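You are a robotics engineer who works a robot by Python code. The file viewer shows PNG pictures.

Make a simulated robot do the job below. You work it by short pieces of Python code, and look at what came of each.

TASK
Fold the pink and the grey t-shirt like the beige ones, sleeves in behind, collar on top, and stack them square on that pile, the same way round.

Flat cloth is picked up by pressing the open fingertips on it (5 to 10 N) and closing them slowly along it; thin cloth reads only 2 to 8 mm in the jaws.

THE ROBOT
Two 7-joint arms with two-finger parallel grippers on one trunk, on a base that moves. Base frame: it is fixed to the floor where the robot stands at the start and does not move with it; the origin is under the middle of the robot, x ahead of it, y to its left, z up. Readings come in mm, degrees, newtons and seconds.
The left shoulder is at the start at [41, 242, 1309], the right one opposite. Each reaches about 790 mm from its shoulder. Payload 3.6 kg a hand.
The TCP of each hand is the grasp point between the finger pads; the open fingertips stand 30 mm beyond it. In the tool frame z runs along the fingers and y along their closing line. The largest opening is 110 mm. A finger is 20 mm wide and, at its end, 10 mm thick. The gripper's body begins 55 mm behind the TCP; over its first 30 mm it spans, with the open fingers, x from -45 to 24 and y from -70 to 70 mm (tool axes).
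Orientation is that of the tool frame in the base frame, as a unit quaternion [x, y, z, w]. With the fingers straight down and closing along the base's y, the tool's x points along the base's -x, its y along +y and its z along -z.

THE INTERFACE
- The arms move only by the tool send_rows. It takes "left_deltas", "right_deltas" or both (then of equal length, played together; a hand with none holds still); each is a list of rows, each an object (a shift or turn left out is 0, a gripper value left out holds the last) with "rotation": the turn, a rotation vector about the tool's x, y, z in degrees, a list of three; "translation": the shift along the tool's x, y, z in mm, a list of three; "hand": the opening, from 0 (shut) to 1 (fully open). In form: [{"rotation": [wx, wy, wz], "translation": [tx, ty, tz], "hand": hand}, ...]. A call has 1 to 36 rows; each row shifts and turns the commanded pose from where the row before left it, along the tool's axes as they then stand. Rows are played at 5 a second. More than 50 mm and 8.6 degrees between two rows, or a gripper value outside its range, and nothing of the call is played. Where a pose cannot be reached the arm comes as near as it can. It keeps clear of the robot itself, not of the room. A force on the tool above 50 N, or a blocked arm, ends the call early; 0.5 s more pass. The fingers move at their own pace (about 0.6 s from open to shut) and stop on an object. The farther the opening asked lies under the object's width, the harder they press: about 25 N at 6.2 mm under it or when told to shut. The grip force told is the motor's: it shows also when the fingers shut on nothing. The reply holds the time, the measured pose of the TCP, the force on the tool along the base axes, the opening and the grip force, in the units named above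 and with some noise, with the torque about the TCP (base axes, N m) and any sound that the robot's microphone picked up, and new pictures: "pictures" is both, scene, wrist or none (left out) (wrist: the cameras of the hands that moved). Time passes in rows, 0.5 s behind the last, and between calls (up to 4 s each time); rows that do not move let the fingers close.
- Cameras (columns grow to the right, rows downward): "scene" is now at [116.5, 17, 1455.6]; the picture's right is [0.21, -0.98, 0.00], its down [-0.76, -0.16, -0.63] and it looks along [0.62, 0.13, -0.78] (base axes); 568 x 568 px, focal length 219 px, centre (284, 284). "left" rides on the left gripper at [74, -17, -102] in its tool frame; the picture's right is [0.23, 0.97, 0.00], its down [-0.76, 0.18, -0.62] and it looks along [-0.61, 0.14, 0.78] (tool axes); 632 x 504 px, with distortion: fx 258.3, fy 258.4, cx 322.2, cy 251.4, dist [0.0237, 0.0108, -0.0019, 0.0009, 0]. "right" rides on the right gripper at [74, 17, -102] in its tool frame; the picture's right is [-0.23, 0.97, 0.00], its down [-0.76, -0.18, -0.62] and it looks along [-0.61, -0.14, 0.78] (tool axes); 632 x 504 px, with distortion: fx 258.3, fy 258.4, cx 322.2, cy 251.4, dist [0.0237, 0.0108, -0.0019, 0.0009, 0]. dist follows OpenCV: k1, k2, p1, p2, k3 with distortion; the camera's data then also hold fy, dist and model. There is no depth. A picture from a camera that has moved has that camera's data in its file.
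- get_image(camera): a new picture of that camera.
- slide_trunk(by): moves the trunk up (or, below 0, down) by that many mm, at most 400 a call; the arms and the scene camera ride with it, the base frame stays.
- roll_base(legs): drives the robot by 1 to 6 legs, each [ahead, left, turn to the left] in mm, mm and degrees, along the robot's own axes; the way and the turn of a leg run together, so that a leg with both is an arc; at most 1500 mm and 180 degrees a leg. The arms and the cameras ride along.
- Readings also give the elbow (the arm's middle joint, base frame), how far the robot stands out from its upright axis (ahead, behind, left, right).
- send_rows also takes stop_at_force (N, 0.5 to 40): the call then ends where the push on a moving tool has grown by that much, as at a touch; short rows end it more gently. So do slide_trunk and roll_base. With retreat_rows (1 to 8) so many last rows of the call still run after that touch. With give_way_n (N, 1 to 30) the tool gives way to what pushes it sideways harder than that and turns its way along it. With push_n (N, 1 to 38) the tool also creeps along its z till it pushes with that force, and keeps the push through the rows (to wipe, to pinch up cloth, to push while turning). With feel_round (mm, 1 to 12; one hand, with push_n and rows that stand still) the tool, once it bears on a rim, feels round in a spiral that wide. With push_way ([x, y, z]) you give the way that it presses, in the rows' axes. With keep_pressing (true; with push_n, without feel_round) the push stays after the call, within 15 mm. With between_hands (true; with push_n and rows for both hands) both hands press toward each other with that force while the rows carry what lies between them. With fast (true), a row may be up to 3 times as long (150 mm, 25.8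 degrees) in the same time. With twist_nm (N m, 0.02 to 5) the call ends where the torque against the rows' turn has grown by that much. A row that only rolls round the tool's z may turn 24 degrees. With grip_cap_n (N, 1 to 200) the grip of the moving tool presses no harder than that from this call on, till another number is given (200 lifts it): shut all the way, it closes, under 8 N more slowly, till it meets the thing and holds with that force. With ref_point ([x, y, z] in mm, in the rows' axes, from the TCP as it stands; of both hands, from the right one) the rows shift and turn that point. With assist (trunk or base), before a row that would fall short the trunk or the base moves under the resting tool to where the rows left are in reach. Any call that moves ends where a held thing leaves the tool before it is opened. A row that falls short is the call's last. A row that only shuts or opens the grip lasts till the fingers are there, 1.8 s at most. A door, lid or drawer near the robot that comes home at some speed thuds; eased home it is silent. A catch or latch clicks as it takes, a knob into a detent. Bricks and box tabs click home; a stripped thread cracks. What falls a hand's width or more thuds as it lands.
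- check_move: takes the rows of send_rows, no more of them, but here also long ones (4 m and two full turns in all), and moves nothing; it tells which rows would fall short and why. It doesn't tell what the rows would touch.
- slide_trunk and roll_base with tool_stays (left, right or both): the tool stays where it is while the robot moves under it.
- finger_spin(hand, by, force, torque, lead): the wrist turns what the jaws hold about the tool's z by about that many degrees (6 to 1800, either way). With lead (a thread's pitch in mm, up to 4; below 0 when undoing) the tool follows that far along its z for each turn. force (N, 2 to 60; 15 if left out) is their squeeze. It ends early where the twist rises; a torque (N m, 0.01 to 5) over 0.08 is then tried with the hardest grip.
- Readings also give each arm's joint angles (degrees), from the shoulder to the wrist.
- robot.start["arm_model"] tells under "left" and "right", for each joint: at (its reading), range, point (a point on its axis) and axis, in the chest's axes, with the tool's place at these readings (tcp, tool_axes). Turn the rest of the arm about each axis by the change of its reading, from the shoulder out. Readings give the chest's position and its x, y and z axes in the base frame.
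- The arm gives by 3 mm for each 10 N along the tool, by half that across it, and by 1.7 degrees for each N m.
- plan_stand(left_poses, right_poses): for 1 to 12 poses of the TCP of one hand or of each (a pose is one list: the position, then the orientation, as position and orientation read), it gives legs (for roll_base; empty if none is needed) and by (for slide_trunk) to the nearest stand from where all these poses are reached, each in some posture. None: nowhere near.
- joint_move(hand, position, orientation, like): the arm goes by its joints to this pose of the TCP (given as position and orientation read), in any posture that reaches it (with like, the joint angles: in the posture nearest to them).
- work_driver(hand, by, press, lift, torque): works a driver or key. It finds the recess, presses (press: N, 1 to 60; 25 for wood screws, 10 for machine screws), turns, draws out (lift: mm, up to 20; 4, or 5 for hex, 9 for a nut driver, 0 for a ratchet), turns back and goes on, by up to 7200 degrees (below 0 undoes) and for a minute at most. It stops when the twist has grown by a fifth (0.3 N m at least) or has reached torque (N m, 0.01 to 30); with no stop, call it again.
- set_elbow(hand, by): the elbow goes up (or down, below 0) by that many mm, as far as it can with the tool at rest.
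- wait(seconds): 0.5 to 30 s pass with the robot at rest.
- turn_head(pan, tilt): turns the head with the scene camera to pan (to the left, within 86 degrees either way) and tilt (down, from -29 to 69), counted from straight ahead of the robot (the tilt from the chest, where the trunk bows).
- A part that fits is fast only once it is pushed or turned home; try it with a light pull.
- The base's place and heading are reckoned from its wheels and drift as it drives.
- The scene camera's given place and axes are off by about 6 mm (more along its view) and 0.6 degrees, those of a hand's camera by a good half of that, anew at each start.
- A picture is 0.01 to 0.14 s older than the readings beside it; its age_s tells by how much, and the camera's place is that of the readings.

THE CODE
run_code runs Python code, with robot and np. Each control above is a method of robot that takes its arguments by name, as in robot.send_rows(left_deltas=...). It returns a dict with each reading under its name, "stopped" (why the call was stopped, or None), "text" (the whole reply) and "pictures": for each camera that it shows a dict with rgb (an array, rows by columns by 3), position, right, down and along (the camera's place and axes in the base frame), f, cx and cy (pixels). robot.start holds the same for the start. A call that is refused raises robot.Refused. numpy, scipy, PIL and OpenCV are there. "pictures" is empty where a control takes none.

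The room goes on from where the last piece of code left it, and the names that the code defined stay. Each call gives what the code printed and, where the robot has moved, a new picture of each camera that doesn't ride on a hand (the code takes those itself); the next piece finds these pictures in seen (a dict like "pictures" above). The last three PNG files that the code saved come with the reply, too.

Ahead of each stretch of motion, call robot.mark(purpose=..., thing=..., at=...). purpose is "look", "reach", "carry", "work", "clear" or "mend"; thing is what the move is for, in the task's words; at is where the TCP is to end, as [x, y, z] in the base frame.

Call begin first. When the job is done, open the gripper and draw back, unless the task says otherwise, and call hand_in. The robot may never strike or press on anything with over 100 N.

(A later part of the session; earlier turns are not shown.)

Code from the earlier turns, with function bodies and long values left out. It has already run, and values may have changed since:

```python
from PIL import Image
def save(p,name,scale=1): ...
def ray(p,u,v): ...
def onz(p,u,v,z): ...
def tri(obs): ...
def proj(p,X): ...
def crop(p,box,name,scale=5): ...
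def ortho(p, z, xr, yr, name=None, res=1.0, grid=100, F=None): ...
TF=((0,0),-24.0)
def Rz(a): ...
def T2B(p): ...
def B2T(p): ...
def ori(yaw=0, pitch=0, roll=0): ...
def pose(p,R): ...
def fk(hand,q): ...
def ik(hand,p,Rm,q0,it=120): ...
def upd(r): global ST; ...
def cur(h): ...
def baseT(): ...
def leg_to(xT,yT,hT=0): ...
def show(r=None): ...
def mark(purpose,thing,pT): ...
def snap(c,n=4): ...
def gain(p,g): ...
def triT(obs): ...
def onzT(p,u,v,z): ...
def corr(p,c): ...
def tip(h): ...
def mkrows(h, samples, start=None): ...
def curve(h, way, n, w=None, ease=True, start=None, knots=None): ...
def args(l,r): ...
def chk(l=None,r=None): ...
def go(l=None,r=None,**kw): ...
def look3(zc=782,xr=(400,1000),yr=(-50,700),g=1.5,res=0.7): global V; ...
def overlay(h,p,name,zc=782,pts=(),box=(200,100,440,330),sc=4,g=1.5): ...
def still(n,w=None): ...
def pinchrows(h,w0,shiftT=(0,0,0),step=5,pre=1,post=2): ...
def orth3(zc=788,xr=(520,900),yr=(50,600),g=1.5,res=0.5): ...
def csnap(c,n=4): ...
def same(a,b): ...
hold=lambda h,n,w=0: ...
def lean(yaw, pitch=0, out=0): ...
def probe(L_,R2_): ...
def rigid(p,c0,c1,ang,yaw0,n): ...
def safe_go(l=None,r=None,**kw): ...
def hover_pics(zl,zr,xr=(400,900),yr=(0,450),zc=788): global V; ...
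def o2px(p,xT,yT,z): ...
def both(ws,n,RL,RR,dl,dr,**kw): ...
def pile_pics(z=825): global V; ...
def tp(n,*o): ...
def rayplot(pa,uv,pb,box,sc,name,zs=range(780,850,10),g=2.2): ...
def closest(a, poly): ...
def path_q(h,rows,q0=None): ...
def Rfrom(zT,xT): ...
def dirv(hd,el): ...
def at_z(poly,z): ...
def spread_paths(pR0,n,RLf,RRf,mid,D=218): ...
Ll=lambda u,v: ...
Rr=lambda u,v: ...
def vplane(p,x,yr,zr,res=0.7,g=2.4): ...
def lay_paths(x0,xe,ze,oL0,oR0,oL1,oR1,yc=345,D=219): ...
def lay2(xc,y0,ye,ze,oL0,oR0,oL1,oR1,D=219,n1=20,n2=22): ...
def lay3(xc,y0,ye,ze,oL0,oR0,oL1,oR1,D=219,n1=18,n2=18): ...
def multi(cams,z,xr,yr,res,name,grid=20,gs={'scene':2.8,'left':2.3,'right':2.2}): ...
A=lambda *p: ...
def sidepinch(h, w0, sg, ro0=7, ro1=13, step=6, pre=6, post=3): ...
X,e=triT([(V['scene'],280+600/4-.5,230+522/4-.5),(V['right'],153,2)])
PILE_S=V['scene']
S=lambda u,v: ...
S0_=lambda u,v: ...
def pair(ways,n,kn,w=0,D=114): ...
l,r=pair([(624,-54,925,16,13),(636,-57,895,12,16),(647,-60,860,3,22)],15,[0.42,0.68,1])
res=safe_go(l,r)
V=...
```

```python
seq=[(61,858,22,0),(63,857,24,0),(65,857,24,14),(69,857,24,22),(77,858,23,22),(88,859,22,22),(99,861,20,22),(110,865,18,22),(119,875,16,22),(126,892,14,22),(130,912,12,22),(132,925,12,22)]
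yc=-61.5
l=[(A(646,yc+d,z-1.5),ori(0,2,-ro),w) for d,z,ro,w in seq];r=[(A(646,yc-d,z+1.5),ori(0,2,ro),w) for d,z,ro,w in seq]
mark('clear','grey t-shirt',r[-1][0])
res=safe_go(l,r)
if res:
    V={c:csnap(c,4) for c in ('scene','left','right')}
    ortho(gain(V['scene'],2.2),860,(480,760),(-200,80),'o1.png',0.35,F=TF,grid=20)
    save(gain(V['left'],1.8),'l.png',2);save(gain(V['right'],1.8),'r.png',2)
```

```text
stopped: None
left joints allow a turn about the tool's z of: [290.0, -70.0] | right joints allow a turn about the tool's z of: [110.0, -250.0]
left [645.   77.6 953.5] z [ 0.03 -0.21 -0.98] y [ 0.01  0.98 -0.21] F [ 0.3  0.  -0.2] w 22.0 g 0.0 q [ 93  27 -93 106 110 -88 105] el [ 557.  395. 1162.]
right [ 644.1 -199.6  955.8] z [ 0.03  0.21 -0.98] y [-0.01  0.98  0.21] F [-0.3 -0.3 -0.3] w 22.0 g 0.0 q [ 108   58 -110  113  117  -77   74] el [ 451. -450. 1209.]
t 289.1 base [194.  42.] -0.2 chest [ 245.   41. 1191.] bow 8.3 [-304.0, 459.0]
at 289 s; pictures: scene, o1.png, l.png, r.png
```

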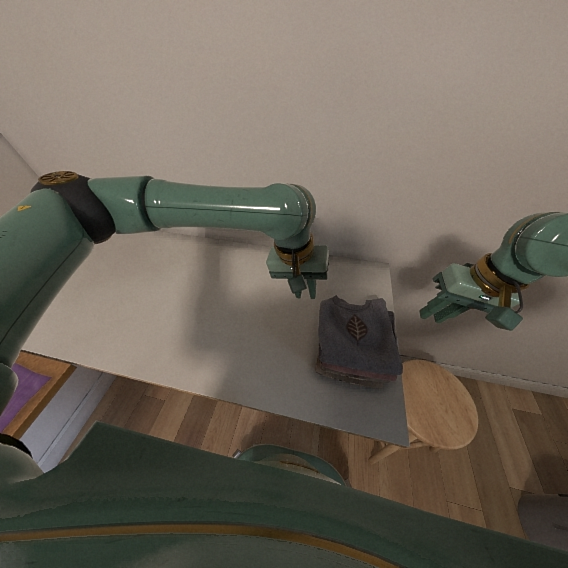

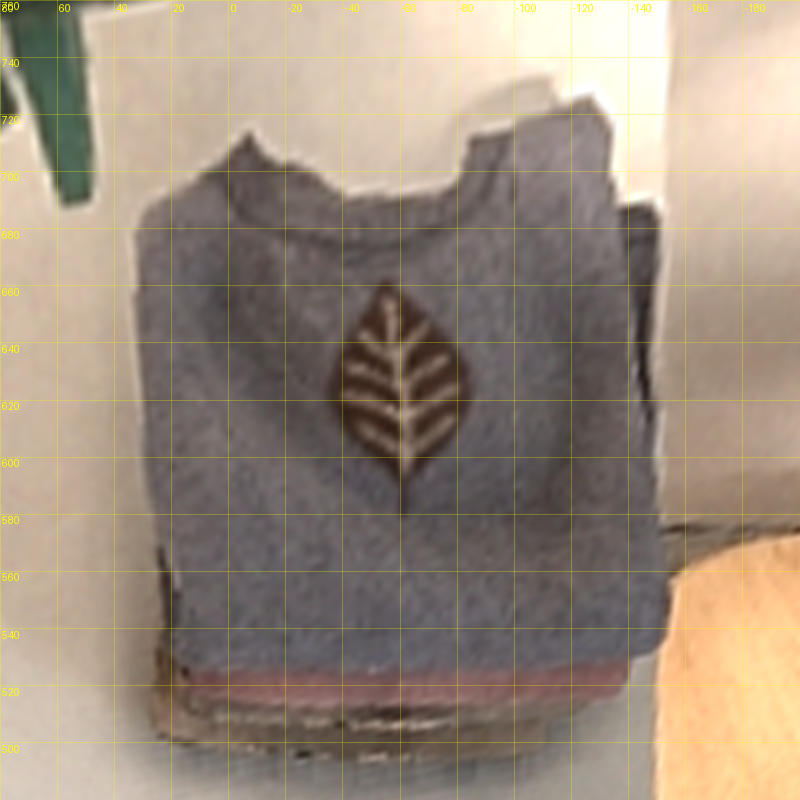

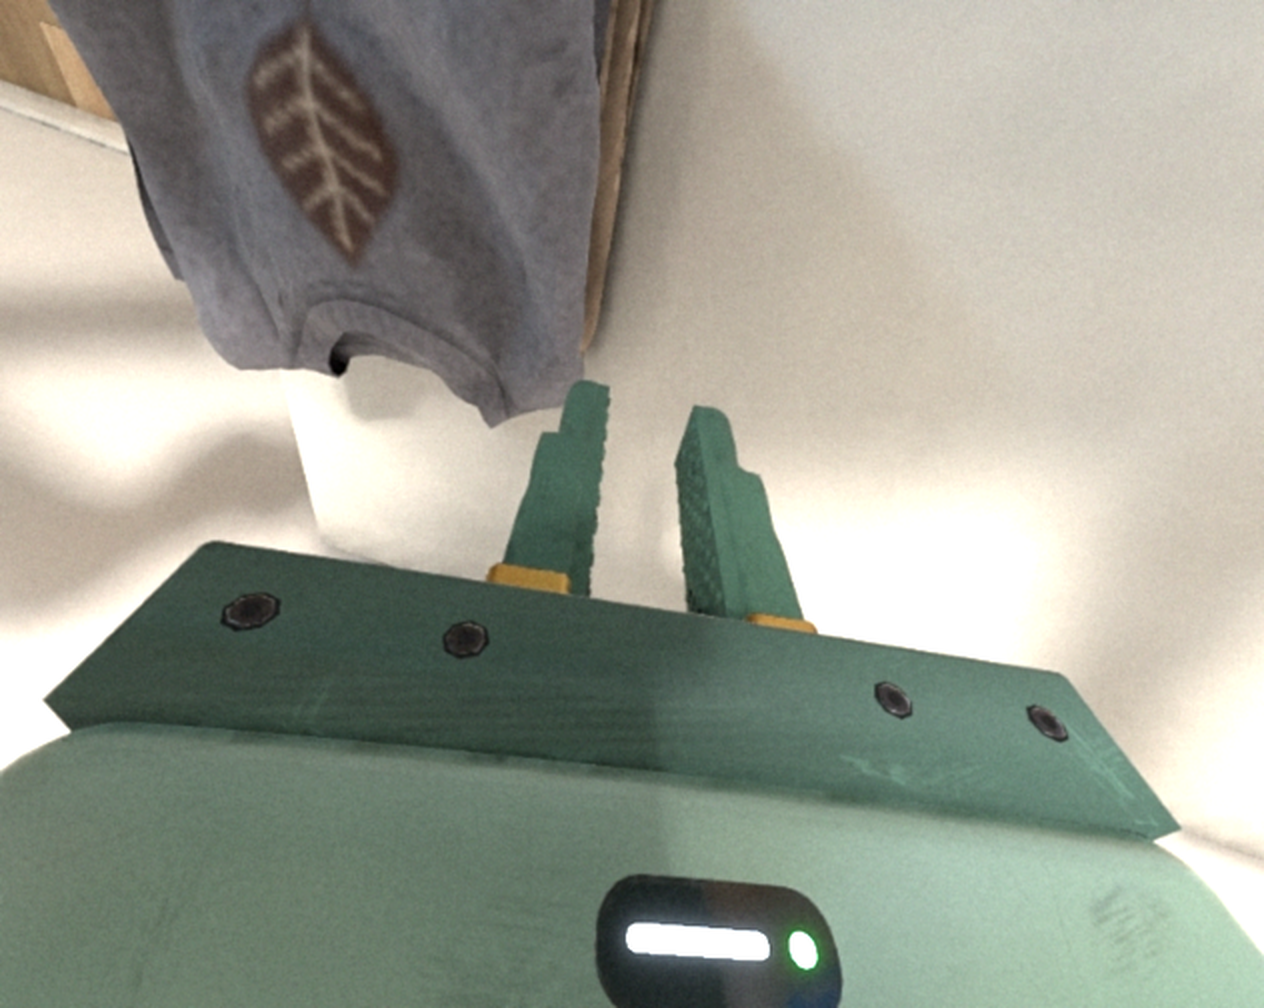

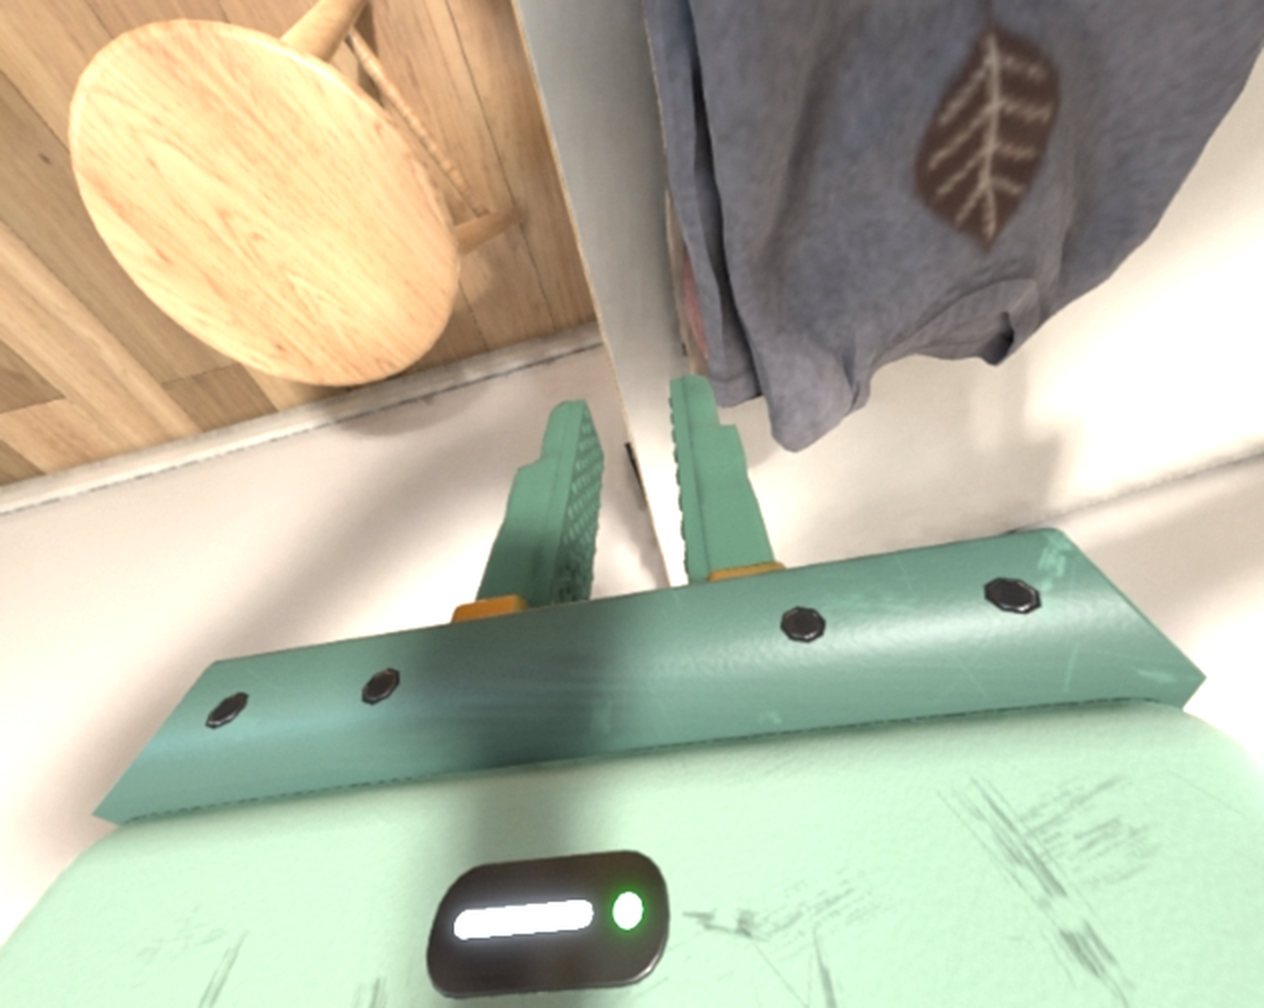

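```python
O=lambda x,y:(V['scene'],*o2px(V['scene'],x,y,860))
Lp=lambda u,v:(V['left'],u/2,v/2);Rp=lambda u,v:(V['right'],u/2,v/2)
print('leaf tip',triT([O(662,-55),Lp(354,264),Rp(987,247)]))
print('leaf bottom',triT([O(592,-62),Lp(305,22),Rp(992,28)]))
print('collar L corner',triT([O(713,-7),Lp(493,426),Rp(998,364)]))
print('R shoulder',triT([O(727,-127),Lp(240,368),Rp(793,449)]))
print('R hem corner',triT([O(687,-150),Lp(178,279),Rp(720,405)]))
print('L shoulder',triT([O(686,31),Lp(583,380)]))
print('front neck',triT([O(673,-45),Lp(380,312),Rp(990,281)]))
multi(('scene','left','right'),855,(500,740),(-180,60),0.4,'a.png',grid=20,gs={'scene':2.2,'left':2.0,'right':1.9})
crop(gain(V['scene'],2.4),(300,280,420,400),'s.png',8)
```

```text
leaf tip (array([650.1, -49.8, 875.4]), [1.9, 2.4, 0.8])
leaf bottom (array([588.3, -58.1, 868.2]), [1.9, 1.9, 2.2])
collar L corner (array([720.9,  -7.6, 847.9]), [1.4, 3.1, 1.9])
R shoulder (array([ 719.9, -122.3,  865.6]), [2.8, 2.9, 1.0])
R hem corner (array([ 691.1, -150.6,  853.9]), [1.9, 2.0, 1.8])
L shoulder (array([670.9,  35.7, 872.9]), [6.1, 6.1])
front neck (array([665. , -42.3, 872.1]), [0.3, 0.5, 0.8])
at 289 s; pictures: a.png, s.png
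```

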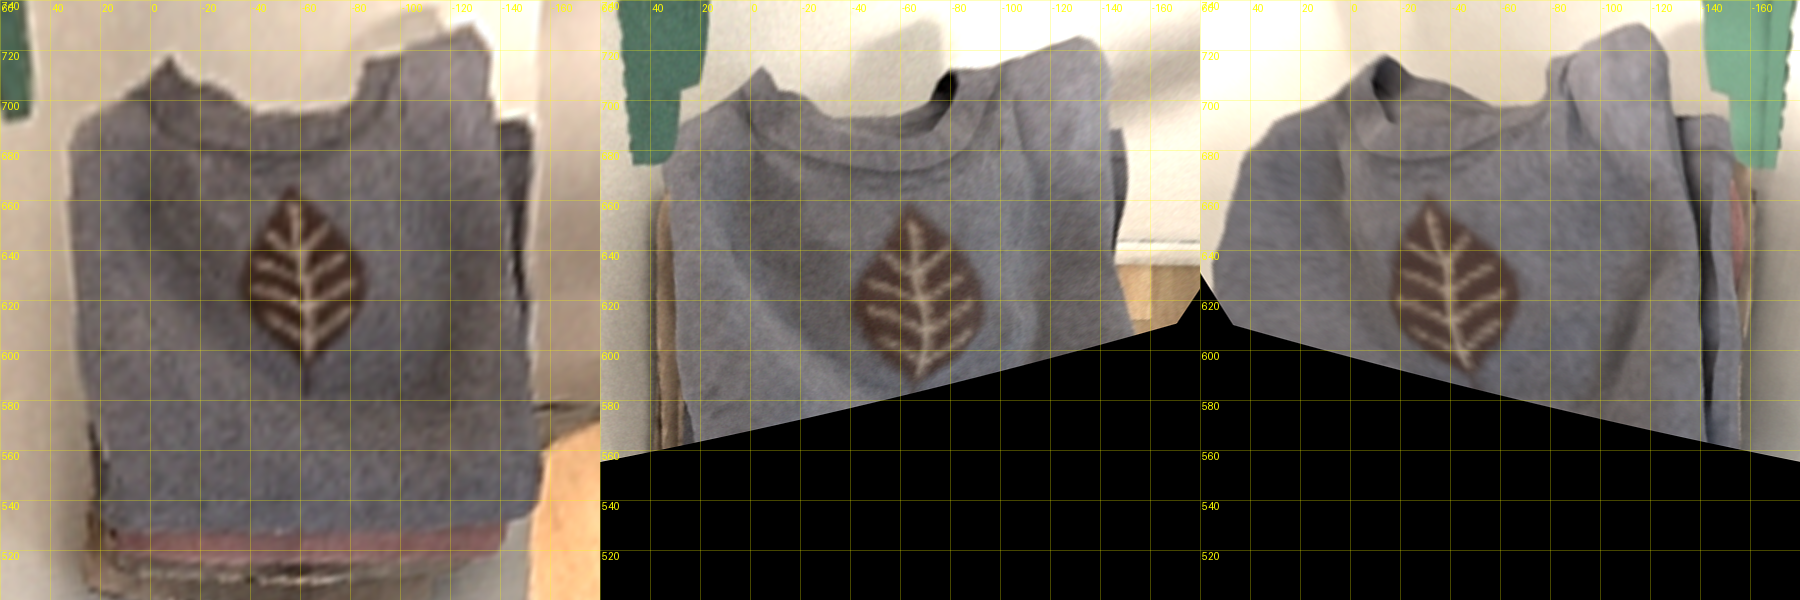

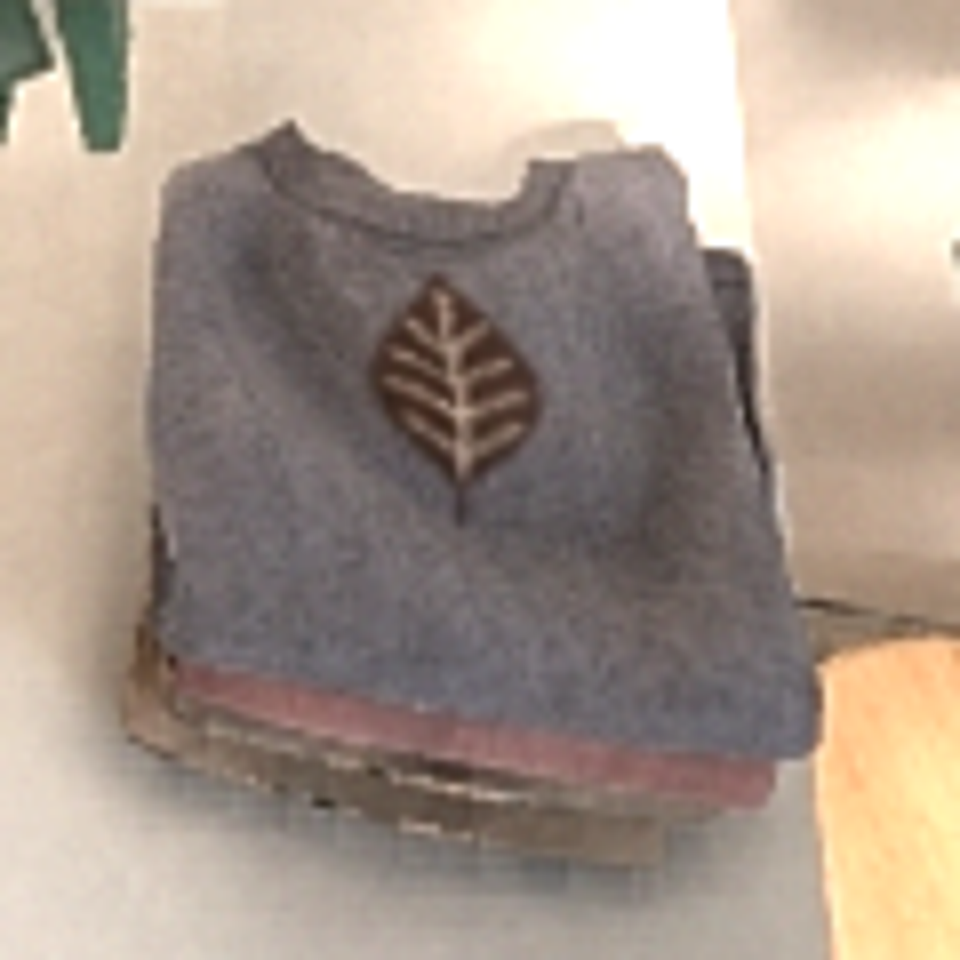

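```python
l=curve('left',[(A(560,170,1010),ori(0,6,-12))],9,w=(22,100));r=curve('right',[(A(560,-230,1010),ori(0,6,12))],9,w=(22,100))
mark('clear','grey t-shirt',l[-1][0])
res=safe_go(l,r)
upd(robot.wait(seconds=1.5))
V={c:csnap(c,5) for c in ('scene','left','right')}
crop(gain(V['scene'],2.4),(290,270,430,410),'s.png',7)
save(gain(V['left'],1.8),'l.png',2);save(gain(V['right'],1.8),'r.png',2)
```

```text
stopped: None
left joints allow a turn about the tool's z of: [330.0, -90.0] | right joints allow a turn about the tool's z of: [90.0, -260.0]
left [ 557.4  175.  1038.6] z [ 0.1  -0.2  -0.97] y [ 0.02  0.98 -0.2 ] F [ 0.5  0.1 -0.1] w 100.1 g 0.1 q [107  50 -91 136 120 -93 114] el [ 490.  499. 1222.]
right [ 557.5 -235.6 1039.4] z [ 0.1   0.21 -0.97] y [-0.02  0.98  0.21] F [-0.2 -0.4 -0.3] w 100.1 g 0.0 q [ 121   77 -107  134  127  -92   83] el [ 354. -499. 1219.]
t 291.4 base [194.  42.] -0.2 chest [ 245.   41. 1191.] bow 8.3 [-304.0, 459.0]
at 293 s; pictures: scene, s.png, l.png, r.png
```

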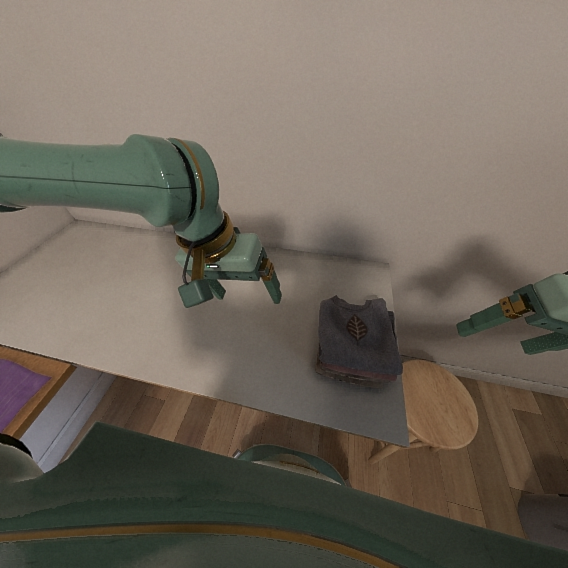

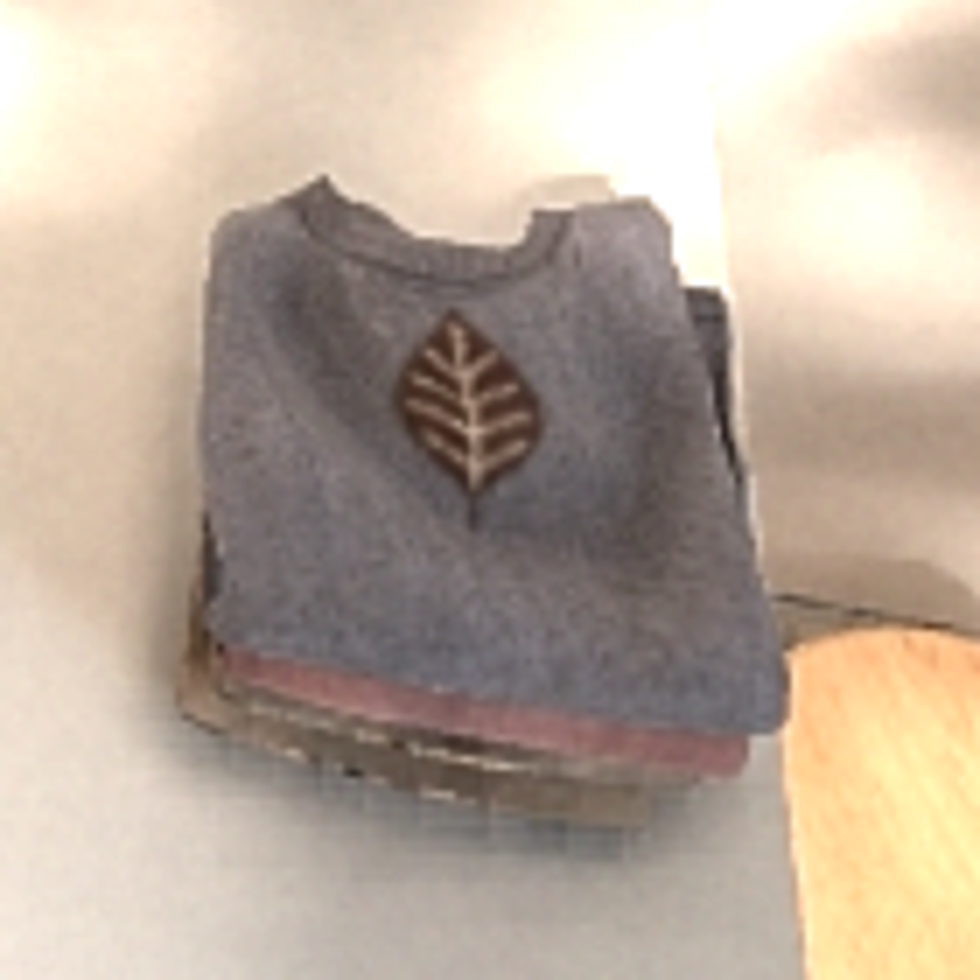

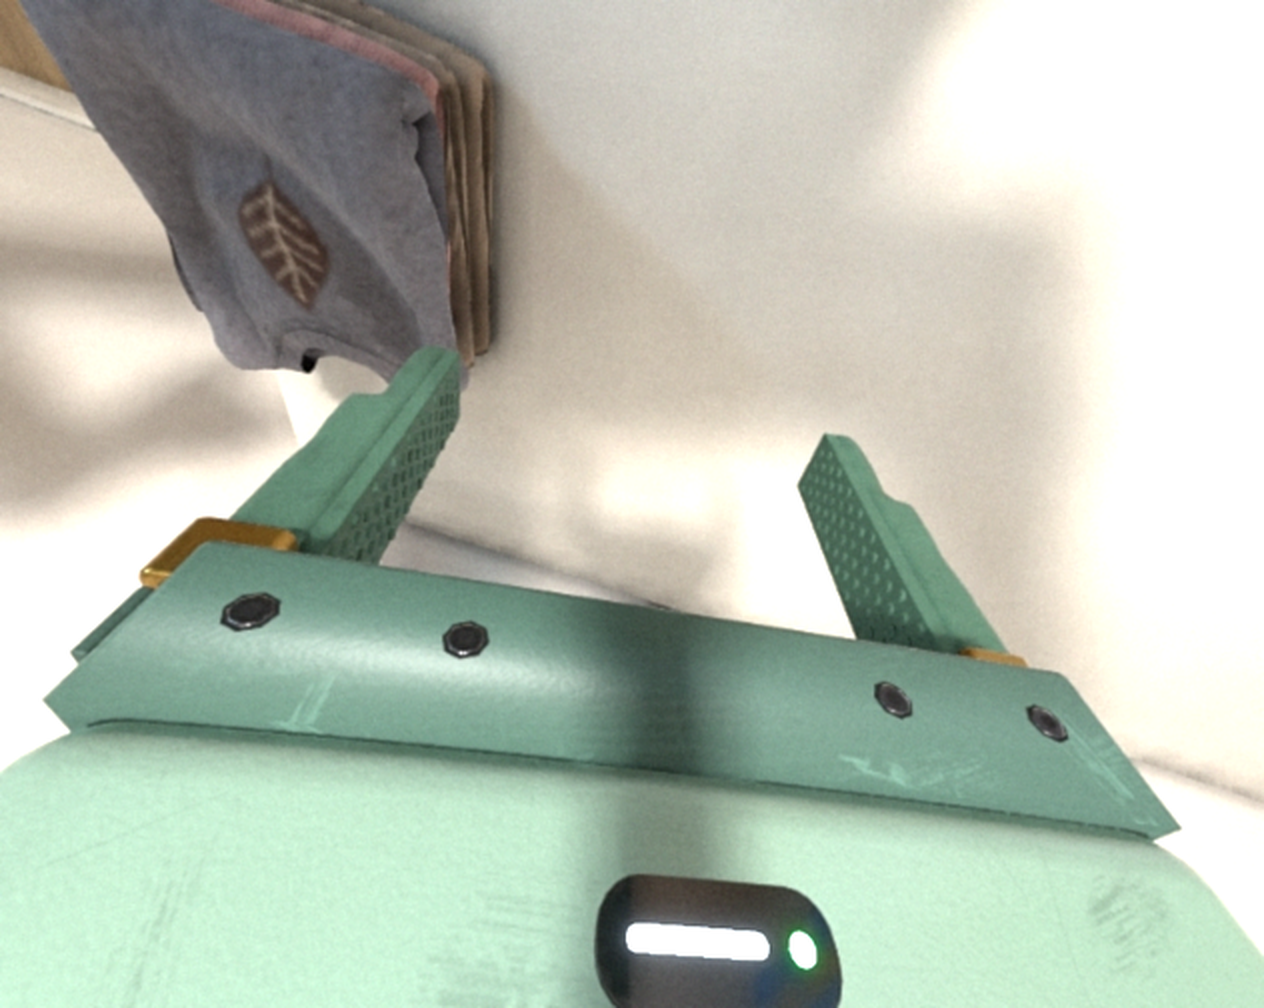

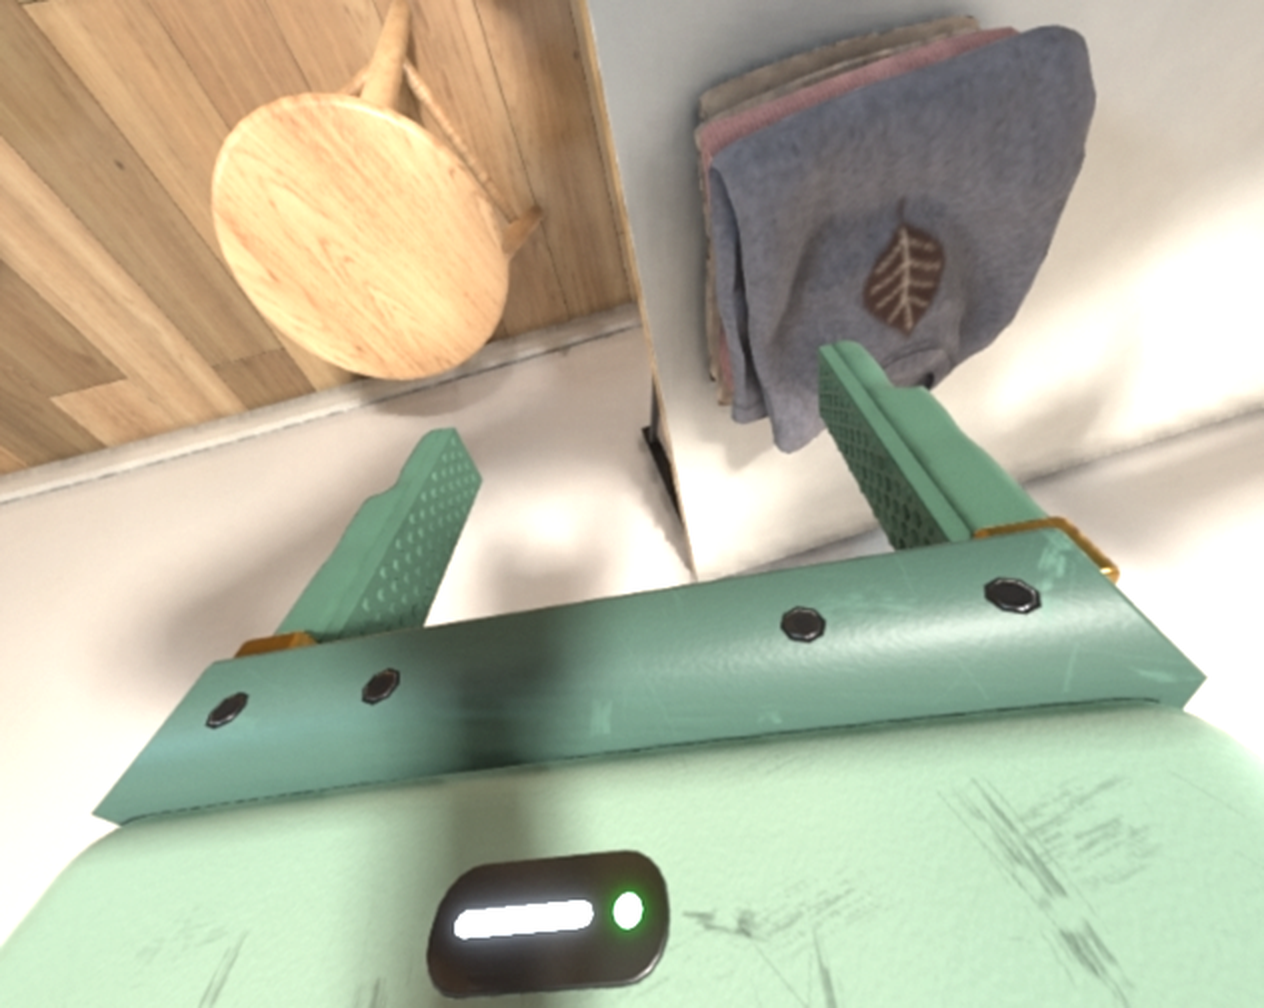

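Request:
hand_in()

```text
Handed in.
```

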